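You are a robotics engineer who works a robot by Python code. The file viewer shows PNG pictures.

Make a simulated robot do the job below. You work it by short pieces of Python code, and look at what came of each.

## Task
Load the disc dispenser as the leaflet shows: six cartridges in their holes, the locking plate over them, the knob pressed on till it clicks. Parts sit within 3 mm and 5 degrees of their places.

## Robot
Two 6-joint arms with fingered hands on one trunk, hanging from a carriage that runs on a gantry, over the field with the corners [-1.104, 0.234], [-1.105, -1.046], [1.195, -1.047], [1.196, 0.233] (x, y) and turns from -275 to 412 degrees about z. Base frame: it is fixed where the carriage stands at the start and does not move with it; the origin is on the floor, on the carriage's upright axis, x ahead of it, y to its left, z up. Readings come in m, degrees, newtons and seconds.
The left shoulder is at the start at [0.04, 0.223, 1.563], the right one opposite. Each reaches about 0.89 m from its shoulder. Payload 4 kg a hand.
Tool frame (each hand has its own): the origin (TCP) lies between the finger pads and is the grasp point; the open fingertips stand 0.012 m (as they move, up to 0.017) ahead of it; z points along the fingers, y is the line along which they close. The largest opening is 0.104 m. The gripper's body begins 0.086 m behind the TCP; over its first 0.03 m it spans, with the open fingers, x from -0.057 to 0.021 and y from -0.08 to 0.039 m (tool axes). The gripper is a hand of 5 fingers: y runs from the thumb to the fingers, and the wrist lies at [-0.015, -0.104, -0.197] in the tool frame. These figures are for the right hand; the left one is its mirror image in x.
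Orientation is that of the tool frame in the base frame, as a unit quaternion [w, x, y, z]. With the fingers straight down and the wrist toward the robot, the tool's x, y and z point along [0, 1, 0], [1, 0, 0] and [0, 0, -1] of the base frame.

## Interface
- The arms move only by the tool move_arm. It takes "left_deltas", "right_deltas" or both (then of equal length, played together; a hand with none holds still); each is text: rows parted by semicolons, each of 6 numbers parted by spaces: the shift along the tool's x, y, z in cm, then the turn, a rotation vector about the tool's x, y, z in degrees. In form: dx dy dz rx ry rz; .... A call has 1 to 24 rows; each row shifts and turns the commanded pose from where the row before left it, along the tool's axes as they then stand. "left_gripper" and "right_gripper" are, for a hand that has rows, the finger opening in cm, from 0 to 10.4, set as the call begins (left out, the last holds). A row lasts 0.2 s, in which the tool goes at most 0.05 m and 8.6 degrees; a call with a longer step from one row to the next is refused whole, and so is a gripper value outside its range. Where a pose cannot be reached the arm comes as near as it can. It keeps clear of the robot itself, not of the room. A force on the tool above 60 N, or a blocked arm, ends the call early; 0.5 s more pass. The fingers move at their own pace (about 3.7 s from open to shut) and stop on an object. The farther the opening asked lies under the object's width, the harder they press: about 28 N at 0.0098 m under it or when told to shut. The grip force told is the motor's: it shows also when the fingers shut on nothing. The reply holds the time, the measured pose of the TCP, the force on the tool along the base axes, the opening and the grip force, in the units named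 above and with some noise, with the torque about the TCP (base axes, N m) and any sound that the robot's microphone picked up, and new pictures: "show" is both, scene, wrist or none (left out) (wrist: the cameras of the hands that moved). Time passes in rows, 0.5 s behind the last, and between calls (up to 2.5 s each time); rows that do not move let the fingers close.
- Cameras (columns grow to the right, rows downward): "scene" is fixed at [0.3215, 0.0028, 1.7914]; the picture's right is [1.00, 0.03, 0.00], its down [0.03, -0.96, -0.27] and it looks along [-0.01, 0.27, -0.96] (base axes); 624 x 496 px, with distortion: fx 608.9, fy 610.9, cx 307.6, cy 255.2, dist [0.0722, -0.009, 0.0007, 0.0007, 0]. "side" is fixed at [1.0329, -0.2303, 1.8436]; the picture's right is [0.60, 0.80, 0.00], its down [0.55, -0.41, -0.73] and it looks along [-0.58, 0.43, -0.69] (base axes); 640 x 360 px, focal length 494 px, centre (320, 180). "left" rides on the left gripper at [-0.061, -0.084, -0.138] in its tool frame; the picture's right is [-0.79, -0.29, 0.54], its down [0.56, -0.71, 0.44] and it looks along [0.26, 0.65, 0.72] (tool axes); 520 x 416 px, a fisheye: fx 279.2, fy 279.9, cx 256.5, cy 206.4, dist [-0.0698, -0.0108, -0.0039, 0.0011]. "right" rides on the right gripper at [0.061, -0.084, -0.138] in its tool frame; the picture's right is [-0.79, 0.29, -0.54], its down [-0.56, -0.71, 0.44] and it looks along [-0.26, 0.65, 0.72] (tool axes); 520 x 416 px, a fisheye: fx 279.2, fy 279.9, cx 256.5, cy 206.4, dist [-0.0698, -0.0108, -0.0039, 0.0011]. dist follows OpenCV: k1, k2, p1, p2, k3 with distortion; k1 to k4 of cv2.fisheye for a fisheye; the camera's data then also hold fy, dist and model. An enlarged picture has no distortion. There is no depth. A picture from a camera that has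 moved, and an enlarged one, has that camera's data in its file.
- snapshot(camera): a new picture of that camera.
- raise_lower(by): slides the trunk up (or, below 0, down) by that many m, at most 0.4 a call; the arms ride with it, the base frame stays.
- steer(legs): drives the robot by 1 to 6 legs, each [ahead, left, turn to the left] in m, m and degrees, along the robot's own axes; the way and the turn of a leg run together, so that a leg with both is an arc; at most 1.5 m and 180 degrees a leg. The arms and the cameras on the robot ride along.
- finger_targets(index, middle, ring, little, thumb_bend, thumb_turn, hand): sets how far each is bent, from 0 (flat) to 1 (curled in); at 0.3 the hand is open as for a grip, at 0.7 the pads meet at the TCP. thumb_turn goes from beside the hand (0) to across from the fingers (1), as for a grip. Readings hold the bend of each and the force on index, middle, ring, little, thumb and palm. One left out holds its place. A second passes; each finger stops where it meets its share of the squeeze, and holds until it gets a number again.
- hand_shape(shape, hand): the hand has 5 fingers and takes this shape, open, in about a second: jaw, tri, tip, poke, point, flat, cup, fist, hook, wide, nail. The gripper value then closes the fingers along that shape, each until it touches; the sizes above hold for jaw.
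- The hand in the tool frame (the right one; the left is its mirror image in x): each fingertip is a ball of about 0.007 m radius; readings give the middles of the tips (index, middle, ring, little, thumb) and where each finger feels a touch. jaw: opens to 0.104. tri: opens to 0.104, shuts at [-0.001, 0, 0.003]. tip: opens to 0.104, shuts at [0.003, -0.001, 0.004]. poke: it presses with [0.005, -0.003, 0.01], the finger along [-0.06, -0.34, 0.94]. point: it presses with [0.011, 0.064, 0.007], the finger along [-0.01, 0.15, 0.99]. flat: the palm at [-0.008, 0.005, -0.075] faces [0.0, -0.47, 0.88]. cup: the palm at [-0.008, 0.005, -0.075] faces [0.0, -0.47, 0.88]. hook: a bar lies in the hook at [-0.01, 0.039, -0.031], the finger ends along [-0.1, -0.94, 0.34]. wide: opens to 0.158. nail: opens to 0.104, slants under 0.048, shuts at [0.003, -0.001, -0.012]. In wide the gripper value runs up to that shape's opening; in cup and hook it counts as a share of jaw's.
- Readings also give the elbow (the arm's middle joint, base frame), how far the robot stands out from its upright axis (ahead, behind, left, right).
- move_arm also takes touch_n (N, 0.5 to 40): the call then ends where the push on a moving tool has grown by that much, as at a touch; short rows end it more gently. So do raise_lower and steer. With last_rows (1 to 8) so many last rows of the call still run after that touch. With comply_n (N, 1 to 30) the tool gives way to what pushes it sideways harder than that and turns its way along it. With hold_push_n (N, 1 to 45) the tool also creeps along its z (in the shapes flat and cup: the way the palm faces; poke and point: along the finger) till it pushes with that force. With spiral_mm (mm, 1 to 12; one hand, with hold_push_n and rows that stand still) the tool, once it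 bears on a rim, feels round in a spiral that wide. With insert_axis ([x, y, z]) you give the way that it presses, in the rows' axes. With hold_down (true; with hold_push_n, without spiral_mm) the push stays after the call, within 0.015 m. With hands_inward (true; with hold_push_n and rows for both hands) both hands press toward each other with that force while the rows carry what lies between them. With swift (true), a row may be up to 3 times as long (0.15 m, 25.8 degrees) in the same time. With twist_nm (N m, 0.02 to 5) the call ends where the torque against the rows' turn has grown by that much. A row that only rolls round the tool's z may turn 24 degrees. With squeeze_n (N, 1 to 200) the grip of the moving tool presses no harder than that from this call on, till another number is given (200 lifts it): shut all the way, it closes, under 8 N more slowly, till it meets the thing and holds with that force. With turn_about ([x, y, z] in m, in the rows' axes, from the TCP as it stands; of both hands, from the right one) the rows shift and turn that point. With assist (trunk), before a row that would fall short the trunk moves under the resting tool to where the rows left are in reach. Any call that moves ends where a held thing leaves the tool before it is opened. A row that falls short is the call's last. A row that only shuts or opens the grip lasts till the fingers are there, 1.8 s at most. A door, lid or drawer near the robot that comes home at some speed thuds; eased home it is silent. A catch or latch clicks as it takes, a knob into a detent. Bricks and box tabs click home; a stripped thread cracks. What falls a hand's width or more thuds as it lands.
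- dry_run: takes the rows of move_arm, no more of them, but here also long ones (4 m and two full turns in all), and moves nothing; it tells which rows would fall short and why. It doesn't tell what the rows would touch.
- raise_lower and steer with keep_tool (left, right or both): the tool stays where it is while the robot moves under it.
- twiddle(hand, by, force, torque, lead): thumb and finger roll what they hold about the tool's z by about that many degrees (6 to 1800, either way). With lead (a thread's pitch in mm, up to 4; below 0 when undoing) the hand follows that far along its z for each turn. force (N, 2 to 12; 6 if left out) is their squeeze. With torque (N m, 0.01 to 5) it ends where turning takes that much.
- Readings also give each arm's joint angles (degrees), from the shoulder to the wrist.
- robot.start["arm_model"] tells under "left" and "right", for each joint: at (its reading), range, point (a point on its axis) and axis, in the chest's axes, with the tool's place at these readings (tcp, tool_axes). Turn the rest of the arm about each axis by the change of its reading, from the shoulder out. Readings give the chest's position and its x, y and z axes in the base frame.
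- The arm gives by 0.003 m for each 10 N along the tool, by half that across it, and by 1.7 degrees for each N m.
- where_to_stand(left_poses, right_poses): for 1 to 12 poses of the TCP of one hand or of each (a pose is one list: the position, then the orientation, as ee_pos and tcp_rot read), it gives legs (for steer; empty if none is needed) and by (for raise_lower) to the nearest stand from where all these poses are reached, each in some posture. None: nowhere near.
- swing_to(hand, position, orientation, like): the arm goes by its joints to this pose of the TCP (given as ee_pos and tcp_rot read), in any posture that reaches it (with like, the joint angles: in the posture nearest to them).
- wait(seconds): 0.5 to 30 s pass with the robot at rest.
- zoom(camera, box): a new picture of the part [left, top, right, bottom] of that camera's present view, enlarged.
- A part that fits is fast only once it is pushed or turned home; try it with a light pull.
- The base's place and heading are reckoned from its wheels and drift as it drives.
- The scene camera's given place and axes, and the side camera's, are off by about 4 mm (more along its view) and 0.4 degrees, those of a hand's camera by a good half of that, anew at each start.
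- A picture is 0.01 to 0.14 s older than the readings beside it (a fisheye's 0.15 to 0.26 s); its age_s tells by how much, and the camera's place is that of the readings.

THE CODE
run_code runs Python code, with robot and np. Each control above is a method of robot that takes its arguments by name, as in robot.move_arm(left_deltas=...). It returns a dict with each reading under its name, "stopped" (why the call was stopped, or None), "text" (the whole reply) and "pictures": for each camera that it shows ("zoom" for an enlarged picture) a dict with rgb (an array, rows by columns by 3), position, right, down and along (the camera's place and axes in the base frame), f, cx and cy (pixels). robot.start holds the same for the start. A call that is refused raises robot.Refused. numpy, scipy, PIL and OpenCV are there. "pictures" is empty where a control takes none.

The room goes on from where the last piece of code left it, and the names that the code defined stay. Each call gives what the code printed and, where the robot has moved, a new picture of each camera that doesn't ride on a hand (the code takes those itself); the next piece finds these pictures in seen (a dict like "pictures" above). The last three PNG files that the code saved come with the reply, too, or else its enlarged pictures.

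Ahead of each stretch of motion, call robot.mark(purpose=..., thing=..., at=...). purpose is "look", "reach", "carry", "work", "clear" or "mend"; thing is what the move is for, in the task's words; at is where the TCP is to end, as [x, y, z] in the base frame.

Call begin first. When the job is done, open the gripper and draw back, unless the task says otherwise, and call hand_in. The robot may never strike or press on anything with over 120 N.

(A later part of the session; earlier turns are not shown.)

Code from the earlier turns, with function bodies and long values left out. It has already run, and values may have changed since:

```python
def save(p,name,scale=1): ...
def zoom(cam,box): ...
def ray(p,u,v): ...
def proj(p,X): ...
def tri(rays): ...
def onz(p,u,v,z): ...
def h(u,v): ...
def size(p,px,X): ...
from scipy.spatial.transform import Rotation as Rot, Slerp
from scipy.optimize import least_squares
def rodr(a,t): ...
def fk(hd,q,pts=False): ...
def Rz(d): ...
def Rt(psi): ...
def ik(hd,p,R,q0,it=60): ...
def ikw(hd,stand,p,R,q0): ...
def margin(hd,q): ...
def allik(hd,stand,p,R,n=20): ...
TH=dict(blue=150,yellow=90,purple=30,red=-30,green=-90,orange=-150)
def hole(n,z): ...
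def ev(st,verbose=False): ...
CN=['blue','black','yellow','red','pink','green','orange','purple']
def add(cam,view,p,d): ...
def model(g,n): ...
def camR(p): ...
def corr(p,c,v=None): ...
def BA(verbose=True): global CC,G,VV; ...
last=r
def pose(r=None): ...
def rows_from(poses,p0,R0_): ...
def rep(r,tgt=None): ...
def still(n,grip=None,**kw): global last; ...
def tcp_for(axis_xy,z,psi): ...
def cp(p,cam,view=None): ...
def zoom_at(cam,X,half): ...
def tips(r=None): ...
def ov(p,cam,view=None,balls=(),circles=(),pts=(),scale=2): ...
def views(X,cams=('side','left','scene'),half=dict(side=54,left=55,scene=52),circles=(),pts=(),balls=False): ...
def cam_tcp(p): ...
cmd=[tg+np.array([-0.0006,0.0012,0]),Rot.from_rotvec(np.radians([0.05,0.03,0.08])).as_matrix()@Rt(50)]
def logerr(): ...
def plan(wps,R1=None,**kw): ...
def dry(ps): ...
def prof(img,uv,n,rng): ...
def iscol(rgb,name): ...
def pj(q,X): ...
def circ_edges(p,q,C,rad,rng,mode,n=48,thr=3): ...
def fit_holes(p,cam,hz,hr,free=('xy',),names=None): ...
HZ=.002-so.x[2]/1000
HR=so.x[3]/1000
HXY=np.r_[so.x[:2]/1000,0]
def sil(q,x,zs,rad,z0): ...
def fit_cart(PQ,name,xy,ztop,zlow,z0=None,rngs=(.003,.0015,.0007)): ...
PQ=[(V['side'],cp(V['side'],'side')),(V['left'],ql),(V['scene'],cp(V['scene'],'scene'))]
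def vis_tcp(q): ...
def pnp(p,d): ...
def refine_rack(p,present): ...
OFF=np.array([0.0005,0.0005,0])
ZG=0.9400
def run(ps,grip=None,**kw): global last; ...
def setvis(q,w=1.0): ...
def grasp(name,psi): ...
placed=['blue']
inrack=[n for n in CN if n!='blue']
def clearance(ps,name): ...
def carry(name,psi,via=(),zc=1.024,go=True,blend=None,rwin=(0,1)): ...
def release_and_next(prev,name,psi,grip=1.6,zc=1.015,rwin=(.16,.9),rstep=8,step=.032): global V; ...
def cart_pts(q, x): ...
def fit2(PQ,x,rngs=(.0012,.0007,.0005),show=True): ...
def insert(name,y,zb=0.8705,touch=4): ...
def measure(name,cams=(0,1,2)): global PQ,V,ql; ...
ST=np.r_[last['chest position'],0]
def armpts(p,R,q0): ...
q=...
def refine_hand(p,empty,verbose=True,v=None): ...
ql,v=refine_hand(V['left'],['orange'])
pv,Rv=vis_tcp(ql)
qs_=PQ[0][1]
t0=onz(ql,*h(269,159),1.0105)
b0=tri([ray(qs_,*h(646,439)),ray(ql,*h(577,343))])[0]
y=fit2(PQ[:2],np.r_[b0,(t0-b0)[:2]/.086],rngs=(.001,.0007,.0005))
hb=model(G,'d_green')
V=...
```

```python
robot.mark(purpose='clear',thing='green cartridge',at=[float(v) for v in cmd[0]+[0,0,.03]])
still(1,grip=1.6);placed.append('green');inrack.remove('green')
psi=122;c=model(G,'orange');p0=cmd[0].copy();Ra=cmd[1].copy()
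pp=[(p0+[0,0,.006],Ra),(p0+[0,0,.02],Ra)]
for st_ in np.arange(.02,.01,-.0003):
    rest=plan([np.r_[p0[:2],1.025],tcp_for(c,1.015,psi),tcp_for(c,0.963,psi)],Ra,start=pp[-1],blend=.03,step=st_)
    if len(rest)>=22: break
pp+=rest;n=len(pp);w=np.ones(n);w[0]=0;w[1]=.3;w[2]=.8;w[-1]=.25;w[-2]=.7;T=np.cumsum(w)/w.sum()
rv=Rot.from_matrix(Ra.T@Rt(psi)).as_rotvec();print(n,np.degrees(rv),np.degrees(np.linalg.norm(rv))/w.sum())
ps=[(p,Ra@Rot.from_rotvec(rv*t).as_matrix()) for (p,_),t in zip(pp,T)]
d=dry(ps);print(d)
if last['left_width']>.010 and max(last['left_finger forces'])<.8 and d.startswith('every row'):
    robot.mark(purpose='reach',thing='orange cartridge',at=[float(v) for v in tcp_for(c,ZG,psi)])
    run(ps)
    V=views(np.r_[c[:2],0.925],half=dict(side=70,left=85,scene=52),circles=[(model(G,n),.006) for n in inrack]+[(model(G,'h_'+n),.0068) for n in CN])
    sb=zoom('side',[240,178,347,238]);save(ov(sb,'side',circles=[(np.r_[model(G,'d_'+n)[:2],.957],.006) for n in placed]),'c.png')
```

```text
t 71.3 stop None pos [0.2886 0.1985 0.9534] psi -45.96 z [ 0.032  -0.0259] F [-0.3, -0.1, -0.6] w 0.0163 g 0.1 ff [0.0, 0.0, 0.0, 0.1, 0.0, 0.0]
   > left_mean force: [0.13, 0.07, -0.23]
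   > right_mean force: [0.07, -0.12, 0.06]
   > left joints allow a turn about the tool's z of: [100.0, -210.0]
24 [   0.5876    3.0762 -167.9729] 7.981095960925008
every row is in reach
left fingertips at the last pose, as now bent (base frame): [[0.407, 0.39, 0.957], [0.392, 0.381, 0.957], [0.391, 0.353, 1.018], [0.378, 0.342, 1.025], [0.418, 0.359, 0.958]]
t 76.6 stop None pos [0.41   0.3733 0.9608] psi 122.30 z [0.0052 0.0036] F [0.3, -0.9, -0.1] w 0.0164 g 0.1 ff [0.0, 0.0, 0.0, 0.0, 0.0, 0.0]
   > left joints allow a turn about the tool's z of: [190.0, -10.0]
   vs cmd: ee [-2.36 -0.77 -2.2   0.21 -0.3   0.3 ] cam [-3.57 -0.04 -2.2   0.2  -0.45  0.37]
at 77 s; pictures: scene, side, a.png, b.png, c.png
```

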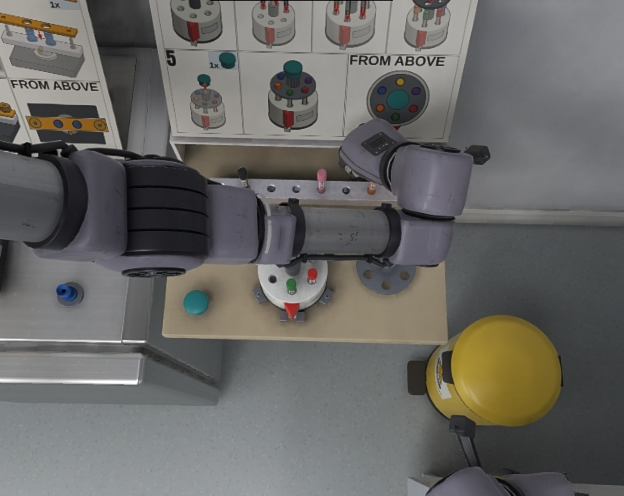

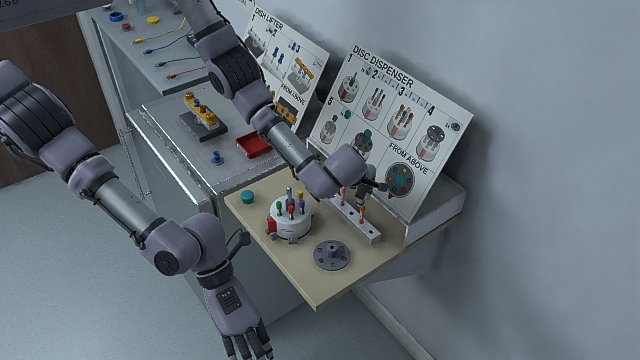

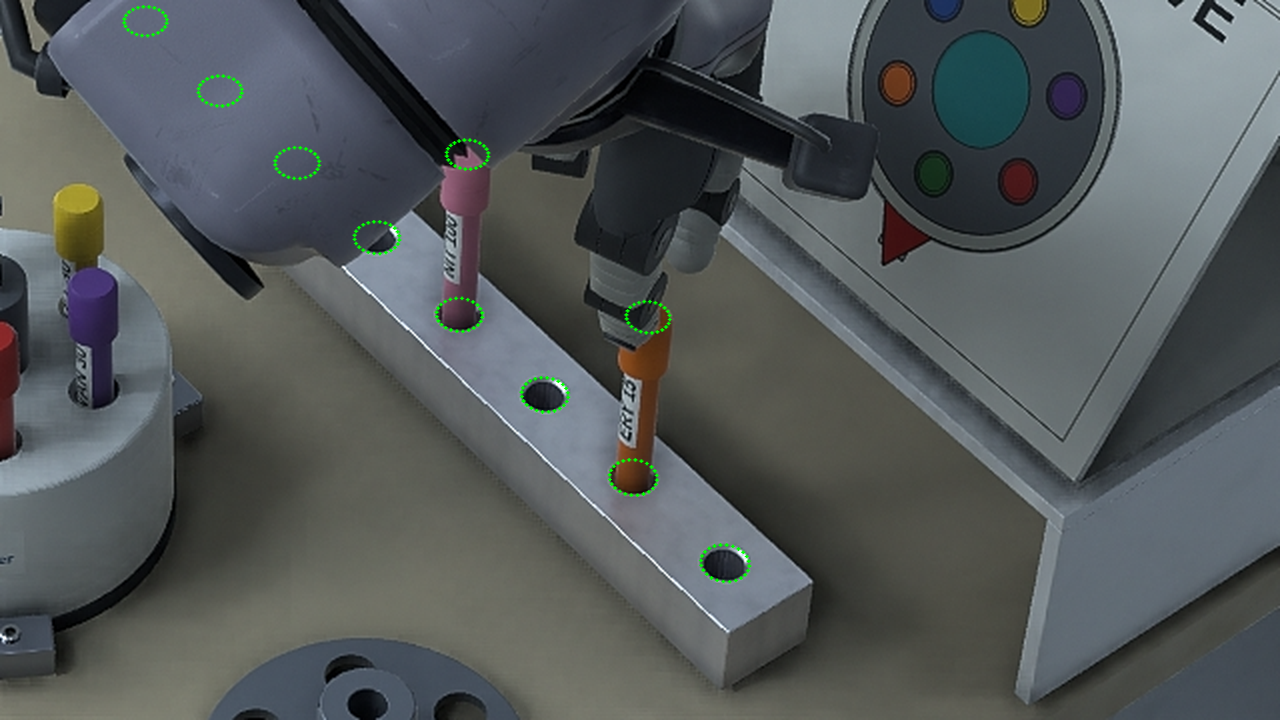

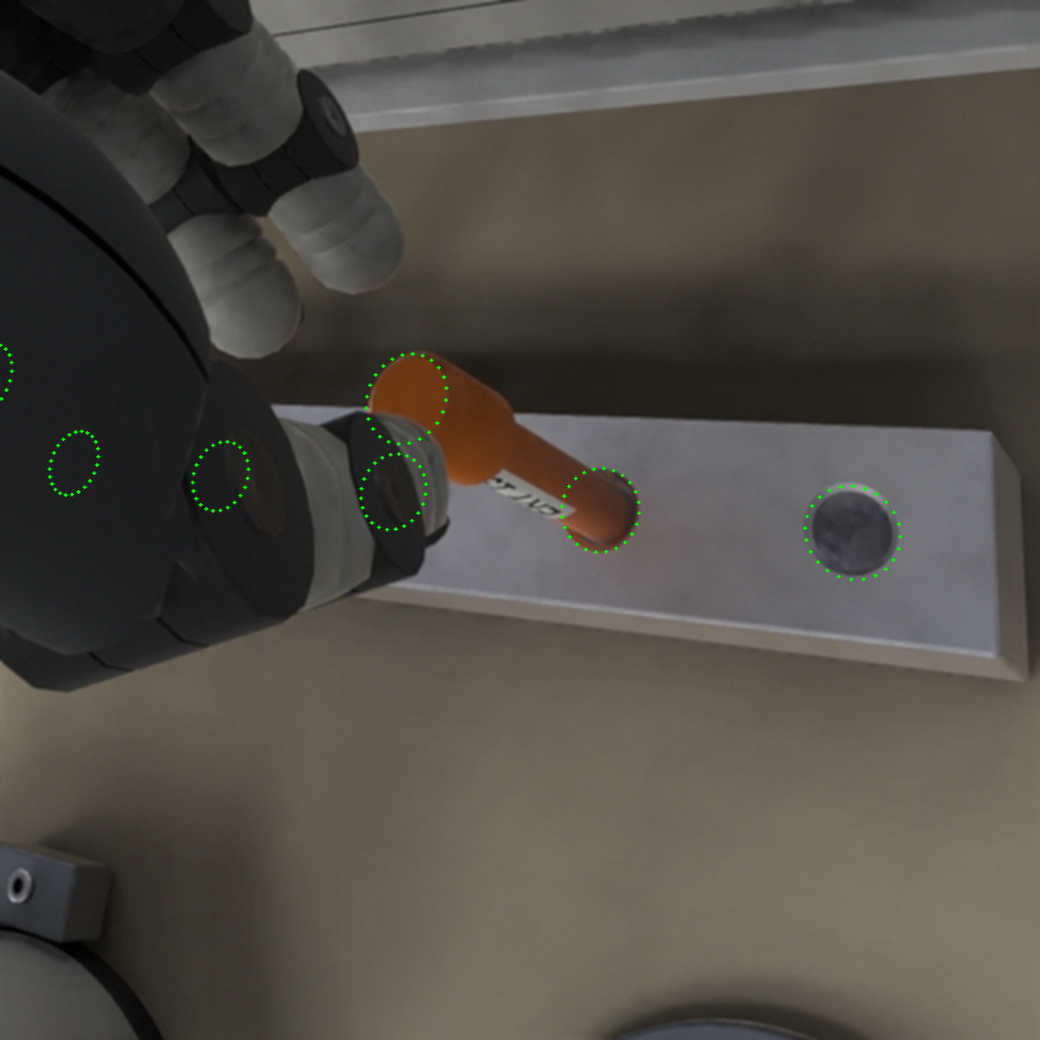

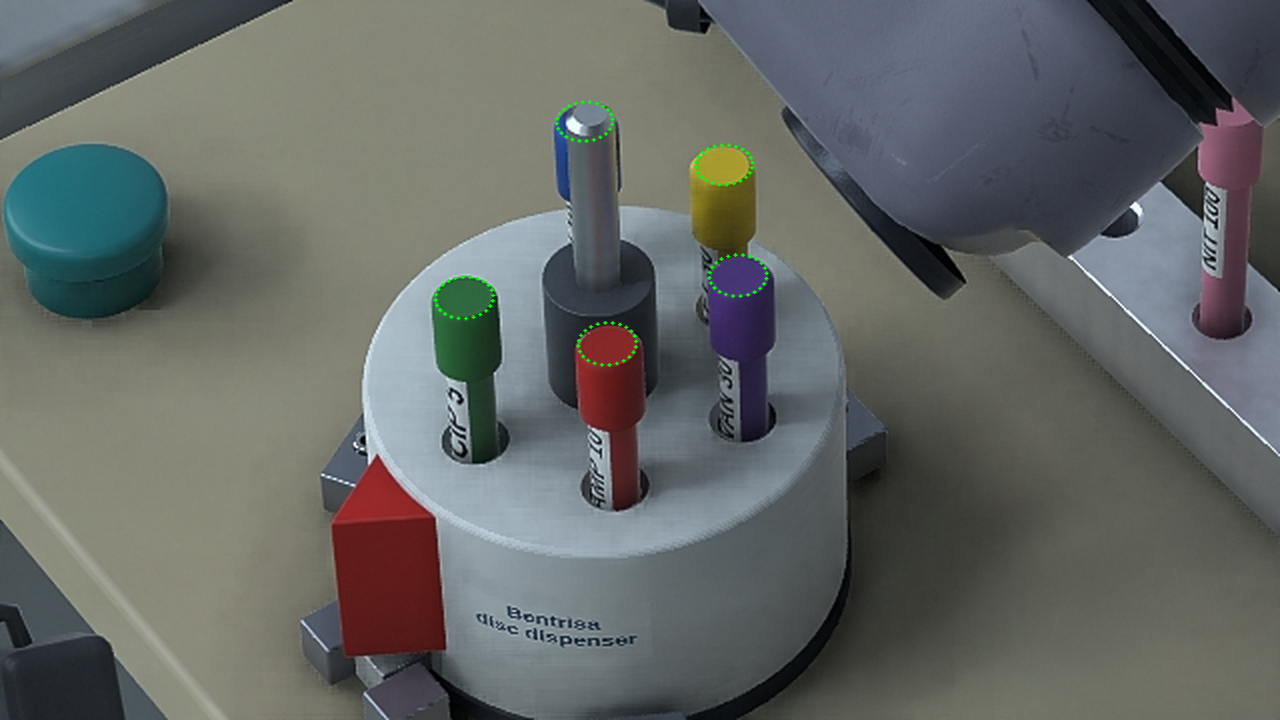

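```python
q=pnp(V['left'],dict(orange=(409,398),h_orange=(601,509),h_purple=(852,530),rack_fr_top=(997,655),rack_br_top=(992,432),rack_fr_bot=(1028,681)))
setvis(q)
def measure(name,cams=(0,1)):
    global V,ql,PQ
    hb=model(G,'d_'+name);X=np.r_[hb[:2],0.955];V={}
    V['side']=zoom_at('side',X,60);V['scene']=zoom_at('scene',X,52);V['left']=zoom_at('left',np.r_[(hb[:2]*.7+np.array([G['Dx'],G['Dy']])*.3),0.95],80)
    ql,v=refine_hand(V['left'],[n for n in TH if n!=name and n not in placed])
    pv,Rv=vis_tcp(ql);print('vis-cmd',(pv-cmd[0])*1000,'vis-ee',(pv-pose()[0])*1000)
    PQ=[(V['side'],cp(V['side'],'side')),(V['left'],ql),(V['scene'],cp(V['scene'],'scene'))]
    ztop=cmd[0][2]+0.002
    x=fit_cart([PQ[i] for i in cams],name,pv+Rv@OFF,ztop,ztop-.068,z0=ztop-.086)
    y=fit2([PQ[i] for i in cams],np.r_[x[:2],ztop-.086,x[2:]],rngs=(.002,.0012,.0007,.0005))
    print('tip off mm',(y[:2]-hb[:2])*1000);return y
if grasp('orange',121) and last['left_grip_force']>4 and last['left_width']>0.001:
    if carry('orange',121,via=[np.array([0.266,0.264,1.06])],zc=1.06,blend=[.06,.03,.018]): y=measure('orange')
```

```text
pnp [-0.5363 -0.0773 -1.5909  1.5765  0.6192  3.7947] res 1.493571400443443
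vis-cmd [-2.3167 -0.609  -1.2631] [ 0.1531 -0.3786  0.1509] vis-ee [0.0481 0.1651 0.9369]
t 77.8 stop None pos [0.412  0.3747 0.9401] psi 120.74 z [-0.0016  0.0058] F [0.6, -0.4, -0.5] w 0.0164 g 0.1 ff [0.0, 0.0, 0.1, 0.1, 0.0, 0.0]
   > left joints allow a turn about the tool's z of: [170.0, 0.0]
   vs cmd: ee [-0.36  0.64  0.1   0.33  0.09 -0.26] cam [-1.57 -0.45 -0.1   0.13  0.1  -0.22]
t 79.1 stop None pos [0.4118 0.3748 0.9402] psi 120.74 z [-0.0016  0.0058] F [-0.2, -0.9, 0.4] w 0.0057 g 5.7 ff [2.1, 3.3, 0.0, 0.0, 5.1, 0.1]
   > left_mean force: [0.03, 0.05, 0.22]
   > left_touch: [[-0.0022, 0.0039, 0.0039], [0.0071, 0.0068, 0.0041], -, -, [0.0025, -0.0057, 0.0026]]
   > right_mean force: [-0.12, -0.06, 0.11]
   > left joints allow a turn about the tool's z of: [170.0, 0.0]
[[-0.0062, 0.0083, 0.0037], [0.0092, 0.0113, 0.0039], [0.0259, -0.0072, -0.0594], [0.0421, -0.0101, -0.0647], [0.0001, -0.011, 0.0032]]
17 [(11, 'body'), (15, 'blue*'), (15, 'collar'), (16, 'post')] every row is in reach
t 83.0 stop None pos [0.2613 0.2154 1.0079] psi 120.74 z [-0.0016  0.0058] F [-0.1, 0.0, 0.6] w 0.0071 g 7.7 ff [2.4, 4.7, 0.0, 0.0, 6.5, 0.0]
   > left_touch: [[-0.0012, 0.0041, 0.0028], [0.0065, 0.0074, 0.0039], -, -, [0.0015, -0.006, 0.0038]]
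   > left joints allow a turn about the tool's z of: [240.0, -10.0]
   vs cmd: ee [-2.08 -2.29 -1.1   0.33  0.09 -0.26] cam [-3.28 -2.08 -2.2   0.15  0.18 -0.21]
hand cam refine [ 1.1956  0.0721 -1.4541 -0.3607  1.5473 -1.9802] 215 med 0.257072976385707
vis-cmd [-1.516  -1.8741 -1.622 ] vis-ee [ 0.5595  0.4186 -0.522 ]
orange axis at z 0.925 [0.2705 0.2115] tilt deg [-7.2684  2.1308] n [(59, 20), (56, 13)] med mm 0.105 sd mm [1.2398 0.6264]
tip [0.2696 0.2122 0.9238] tilt [-8.5535  2.4889] shape [0.0163 0.0015 0.0858] n [132, 114] med 0.116 sd [0.1412 0.0788 0.2825] [0.1171 0.0704]
tip off mm [ 6.9602 -5.6269]
at 83 s; pictures: scene, side, a.png, b.png
```

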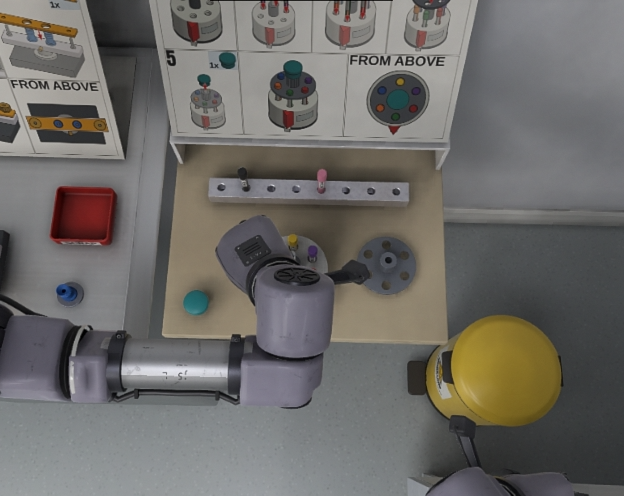

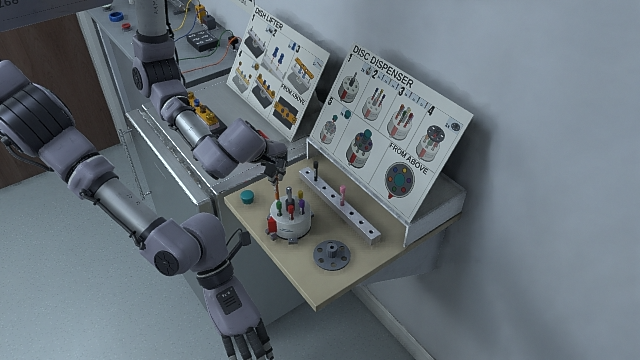

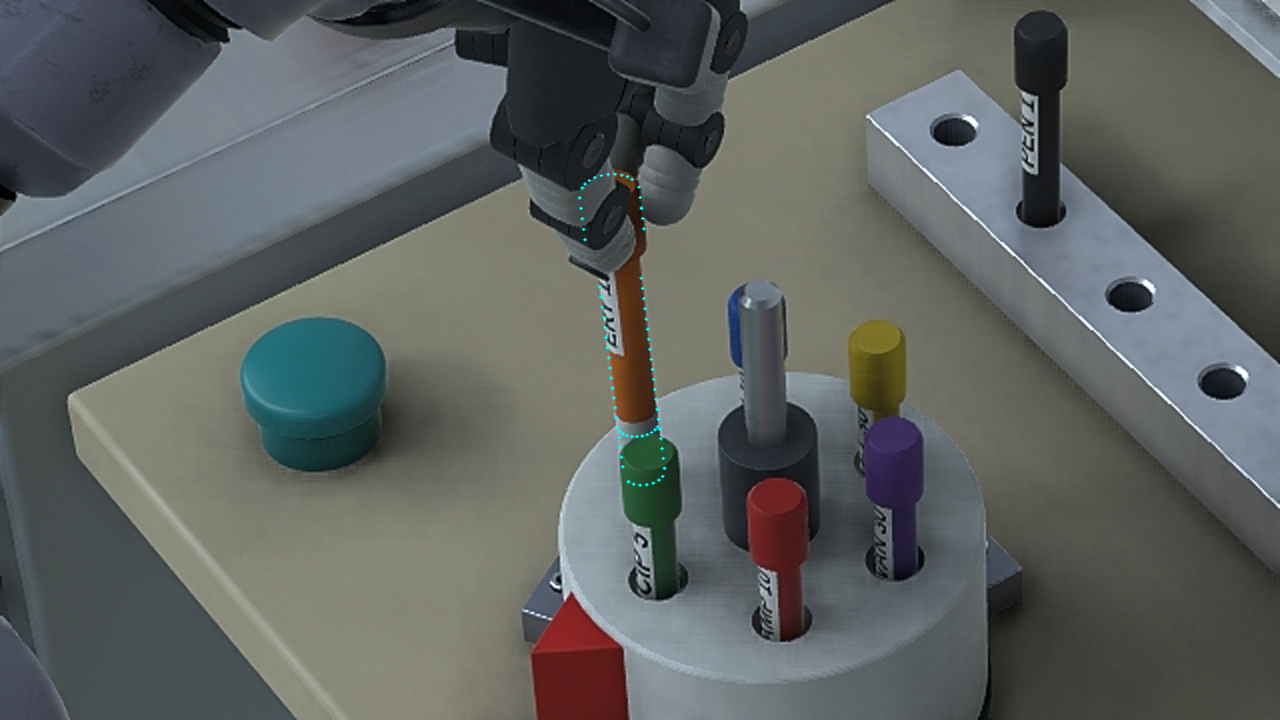

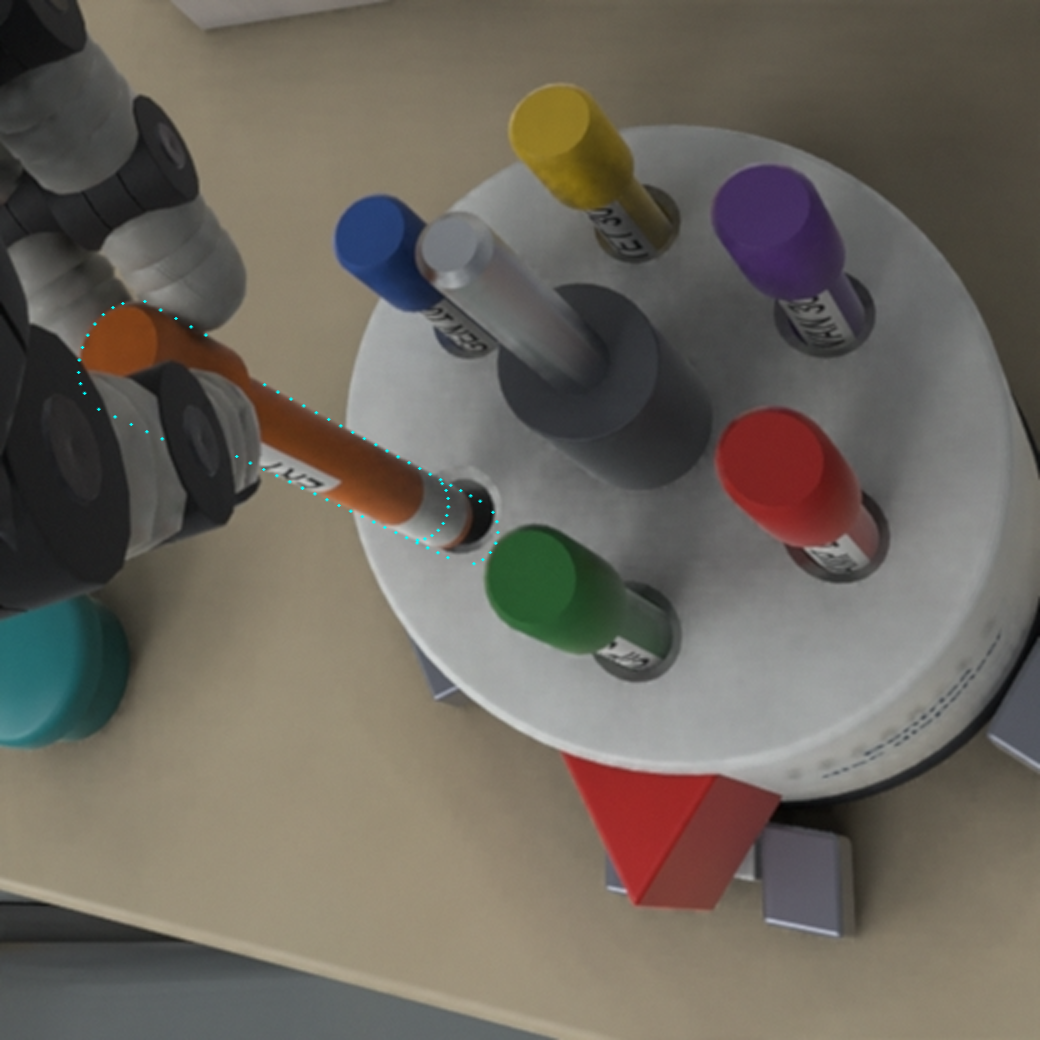

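```python
qs_=PQ[0][1];pv,Rv=vis_tcp(ql);print(pv)
print(tri([ray(qs_,*h(636,408)),ray(ql,*h(391,493))]))
zt=pv[2]+.0037
t0=onz(ql,*h(120,350),zt);b0=onz(ql,*h(443,519),zt-.0858);print(t0,b0,onz(ql,*h(391,493),zt-.0695))
y=fit2(PQ[:2],np.r_[b0,(t0-b0)[:2]/.086],rngs=(.001,.0007,.0005))
print((y[:2]-model(G,'d_orange')[:2])*1000,'cap in tool',Rv.T@(y[:3]+.078*np.r_[y[3:5],1]-pv))
```

```text
[0.2619 0.2158 1.0074]
(array([0.2633, 0.2146, 0.9411]), [0.00035119011996995273, 0.00035119011997001133])
[0.2596 0.2153 1.0111] [0.2651 0.2139 0.9253] [0.2634 0.2143 0.9416]
tip [0.2645 0.2146 0.9246] tilt [-3.8755  0.3702] shape [0.0163 0.0015 0.0858] n [159, 168] med 0.128 sd [0.0744 0.0471 0.1425] [0.062  0.0471]
[ 1.8265 -3.226 ] cap in tool [0.0026 0.0007 0.0048]
at 83 s; pictures: a.png, b.png
```

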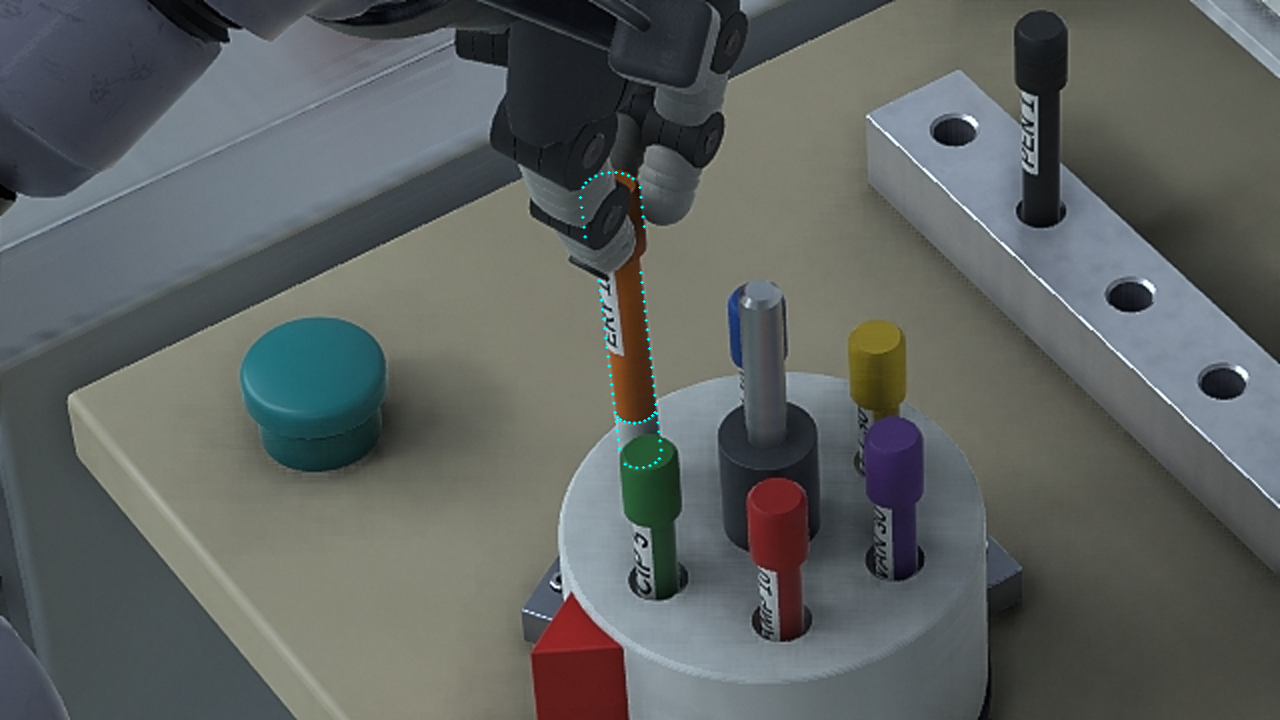

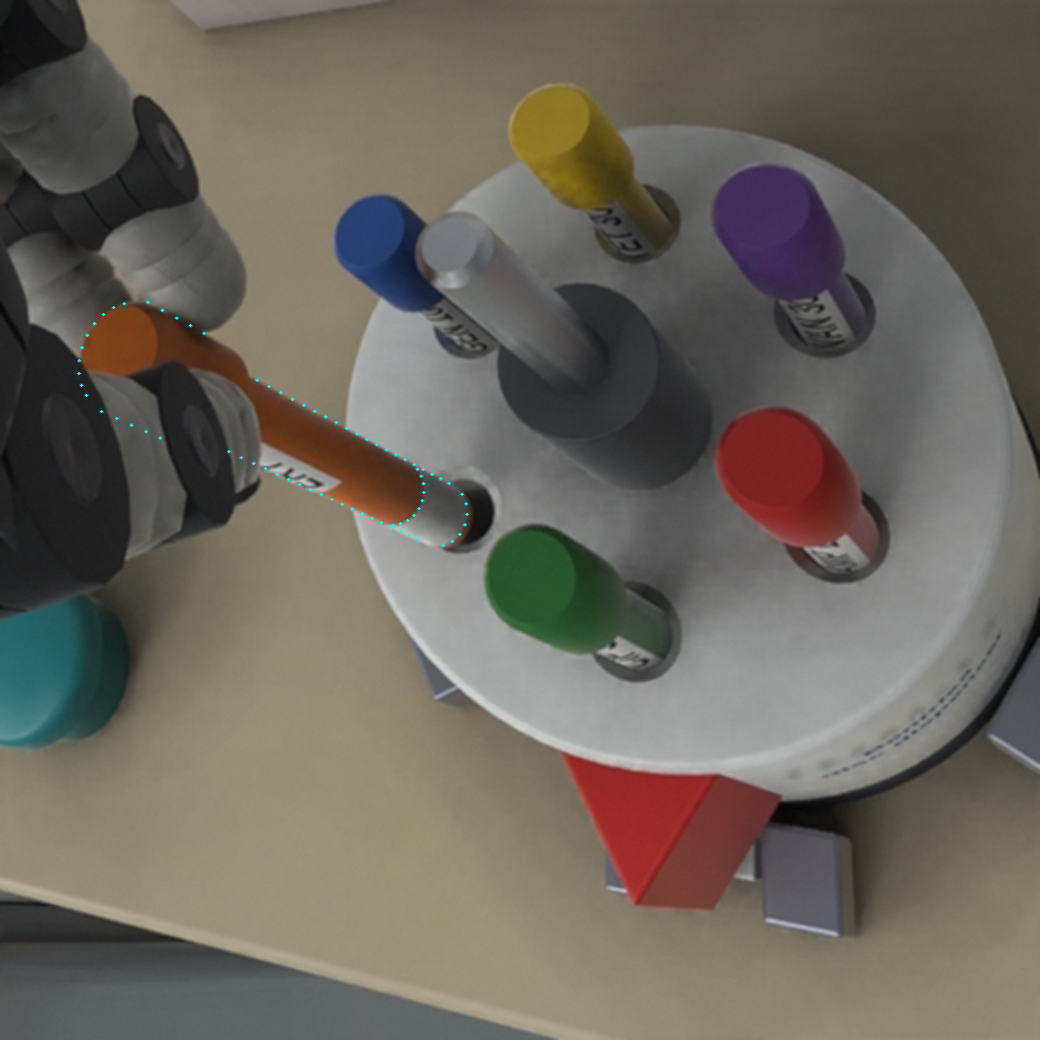

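```python
y[:2]=[0.2646,0.2145];y[3:5]=np.radians([-3.2,0.5])
Rn=Rot.from_rotvec(np.cross(np.r_[y[3:5],1],[0,0,1.])).as_matrix()@cmd[1]
print(ikw('left',ST,cmd[0]+[.003,.003,-.006],Rn,last['left_joint angles']))
d=dry([(cmd[0]+[.003,.003,-.006],Rn),(cmd[0]+[.003,.003,-.05],Rn)]);print(d)
if d.startswith('every row'):
    insert('orange',y,zb=0.8760)
    hb=model(G,'d_orange')
    V=views(np.r_[hb[:2],0.955],cams=('side','left'),half=dict(side=60,left=85,scene=52),circles=[(np.r_[hb[:2],.962],.006)])
```

```text
(array([  -1.9891,   -7.974 ,    0.    ,   86.7318,  -40.8619, -106.6114,  117.2143]), np.float64(2.421142265660667e-06))
every row is in reach
left fingertips at the last pose, as now bent (base frame): [[0.267, 0.23, 0.955], [0.251, 0.224, 0.955], [0.249, 0.202, 1.025], [0.237, 0.191, 1.031], [0.27, 0.21, 0.955]]
shift mm [  2.8892   2.5842 -48.6099]
t 85.9 stop None pos [0.2665 0.2191 0.9603] psi 120.58 z [-0.0609  0.0103] F [-0.3, -0.5, 0.2] w 0.0063 g 8.5 ff [2.8, 4.9, 0.0, 0.1, 7.0, 0.0]
   > left_touch: [[-0.0028, 0.0042, 0.0032], [0.0066, 0.0062, 0.0024], -, -, [0.0008, -0.0055, 0.0027]]
   > left joints allow a turn about the tool's z of: [250.0, -30.0]
   vs cmd: ee [ 0.24 -1.18 -0.09  0.07  0.3  -0.37] cam [-0.04 -1.8  -0.18  0.07  0.17 -0.21]
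[[-0.0067, 0.0084, 0.0036], [0.0095, 0.0097, 0.0047], [0.0272, -0.0042, -0.066], [0.0429, -0.0081, -0.0707], [-0.0006, -0.0117, 0.0032]] [0.01, -0.03, -0.01]
at 86 s; pictures: scene, side, a.png, b.png
```

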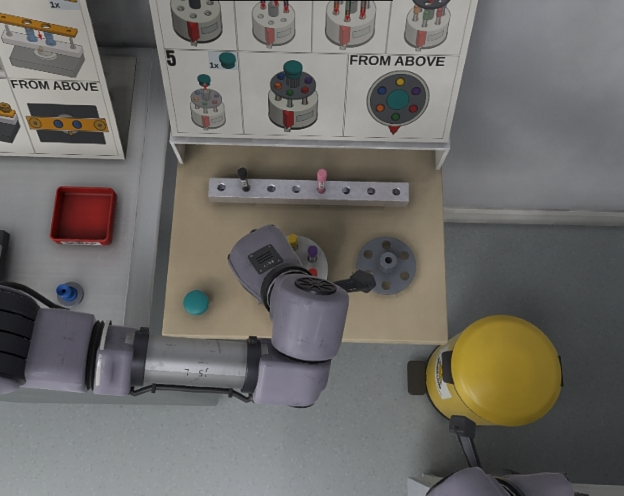

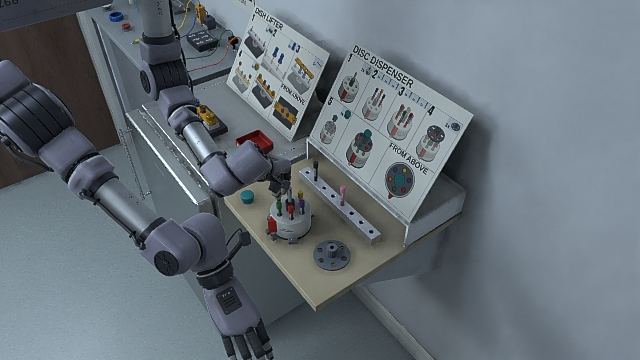

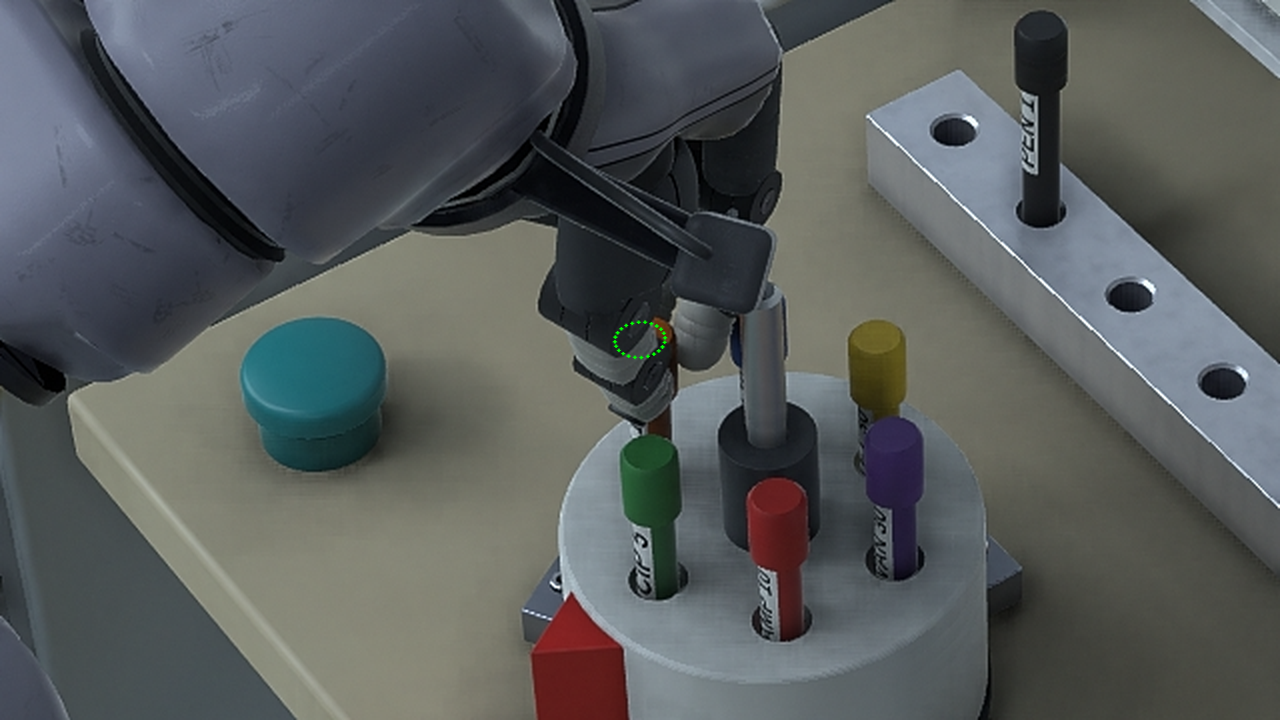

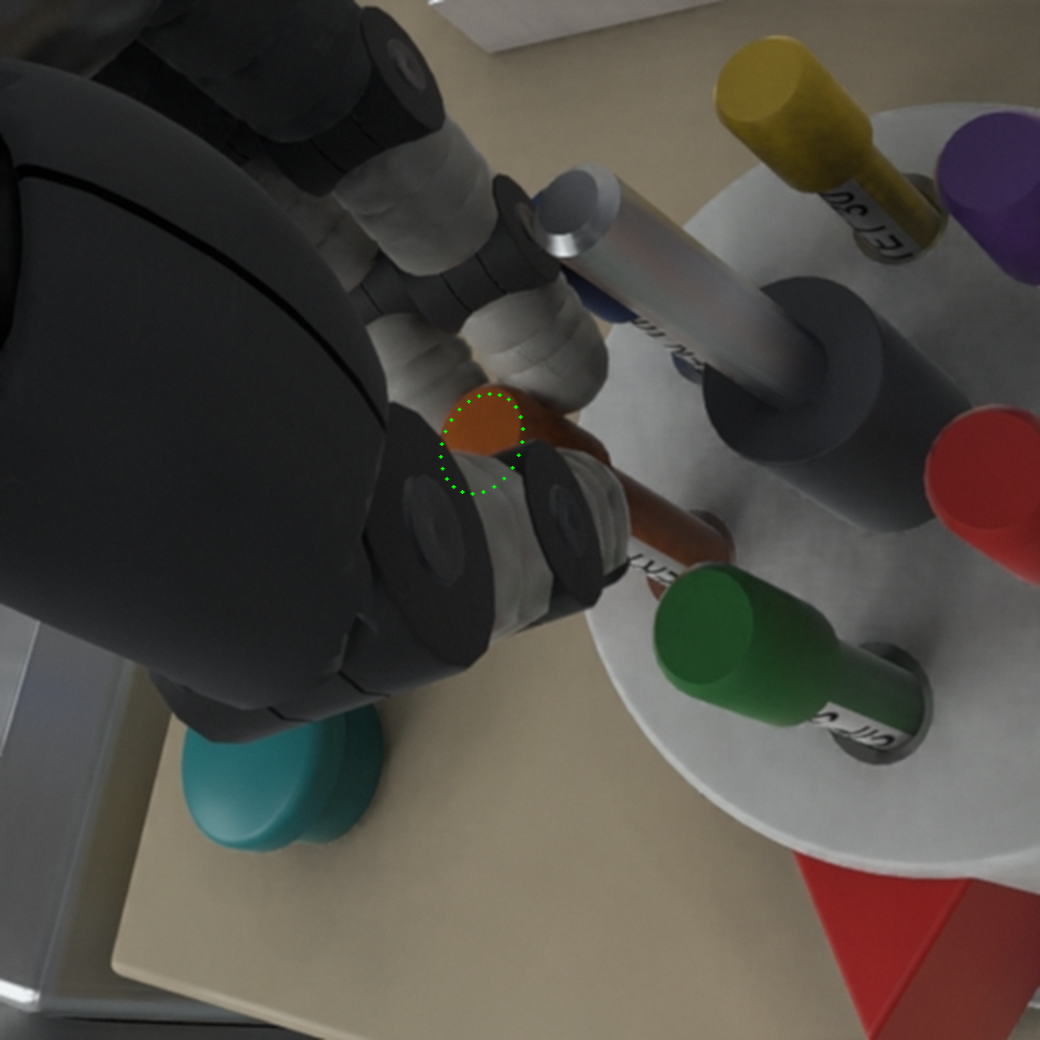

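```python
robot.mark(purpose='clear',thing='orange cartridge',at=[float(v) for v in cmd[0]+[0,0,.03]])
still(1,grip=1.4);placed.append('orange');inrack.remove('orange')
psi=30;c=model(G,'hub');p0=cmd[0].copy();OFF=np.array([0.0008,0.0005,0])
ps=[(p0+[0,0,.008],cmd[1]),(p0+[-.001,0,.025],cmd[1])]
ps+=plan([np.r_[p0[:2]-[.003,0],1.04],tcp_for(c,1.0,psi),tcp_for(c,0.905,psi)],Rt(psi),start=ps[-1],blend=[.025,.07],rwin=(.03,.93),step=.034,rstep=8)
d=dry(ps);print(len(ps),d.split('\n')[0]);print(np.array([p for p,R in ps]))
if last['left_width']>.010 and max(last['left_finger forces'])<.8 and d.startswith('every row'):
    robot.mark(purpose='reach',thing='locking plate',at=[float(v) for v in tcp_for(c,0.879,psi)])
    run(ps,grip=3.4)
    V=views(np.r_[c[:2],0.87],cams=('side','left'),half=dict(side=70,left=90,scene=52),circles=[(model(G,'p_'+n),.0075) for n in TH]+[(c,.0055),(c,.013)])
    sb=zoom('side',[240,178,347,238]);save(ov(sb,'side',circles=[(np.r_[model(G,'d_'+n)[:2],.957],.006) for n in placed]),'c.png')
```

```text
t 87.2 stop None pos [0.2665 0.2194 0.9604] psi 120.58 z [-0.0609  0.0103] F [-0.3, -0.3, -0.6] w 0.0146 g 0.0 ff [0.0, 0.0, 0.0, 0.0, 0.0, 0.0]
   > left_mean force: [0.3, -0.08, 0.01]
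   > right_mean force: [-0.29, -0.01, -0.02]
   > left joints allow a turn about the tool's z of: [250.0, -30.0]
17 every row is in reach
[[0.2663 0.2203 0.9684]
 [0.2653 0.2203 0.9854]
 [0.265  0.2203 0.9933]
 [0.2644 0.2203 1.0103]
 [0.2689 0.2214 1.0318]
 [0.29   0.226  1.0338]
 [0.3116 0.2306 1.0289]
 [0.3333 0.2352 1.0239]
 [0.3549 0.2399 1.0189]
 [0.3765 0.2445 1.0136]
 [0.397  0.2489 1.0054]
 [0.4149 0.2527 0.9922]
 [0.428  0.2555 0.974 ]
 [0.4349 0.257  0.9525]
 [0.4369 0.2574 0.9299]
 [0.4369 0.2574 0.9129]
 [0.4369 0.2574 0.905 ]]
t 91.2 stop None pos [0.4346 0.2571 0.905 ] psi 30.00 z [-0.0017  0.001 ] F [-0.6, 0.6, -0.7] w 0.0348 g 0.1 ff [0.0, 0.0, 0.0, 0.0, 0.0, 0.0]
   > left joints allow a turn about the tool's z of: [90.0, -80.0]
   vs cmd: ee [-2.34 -0.31  0.    0.06  0.1  -0.  ] cam [-1.86  0.07  1.1   0.03  0.21  0.08]
at 91 s; pictures: scene, side, a.png, b.png, c.png
```

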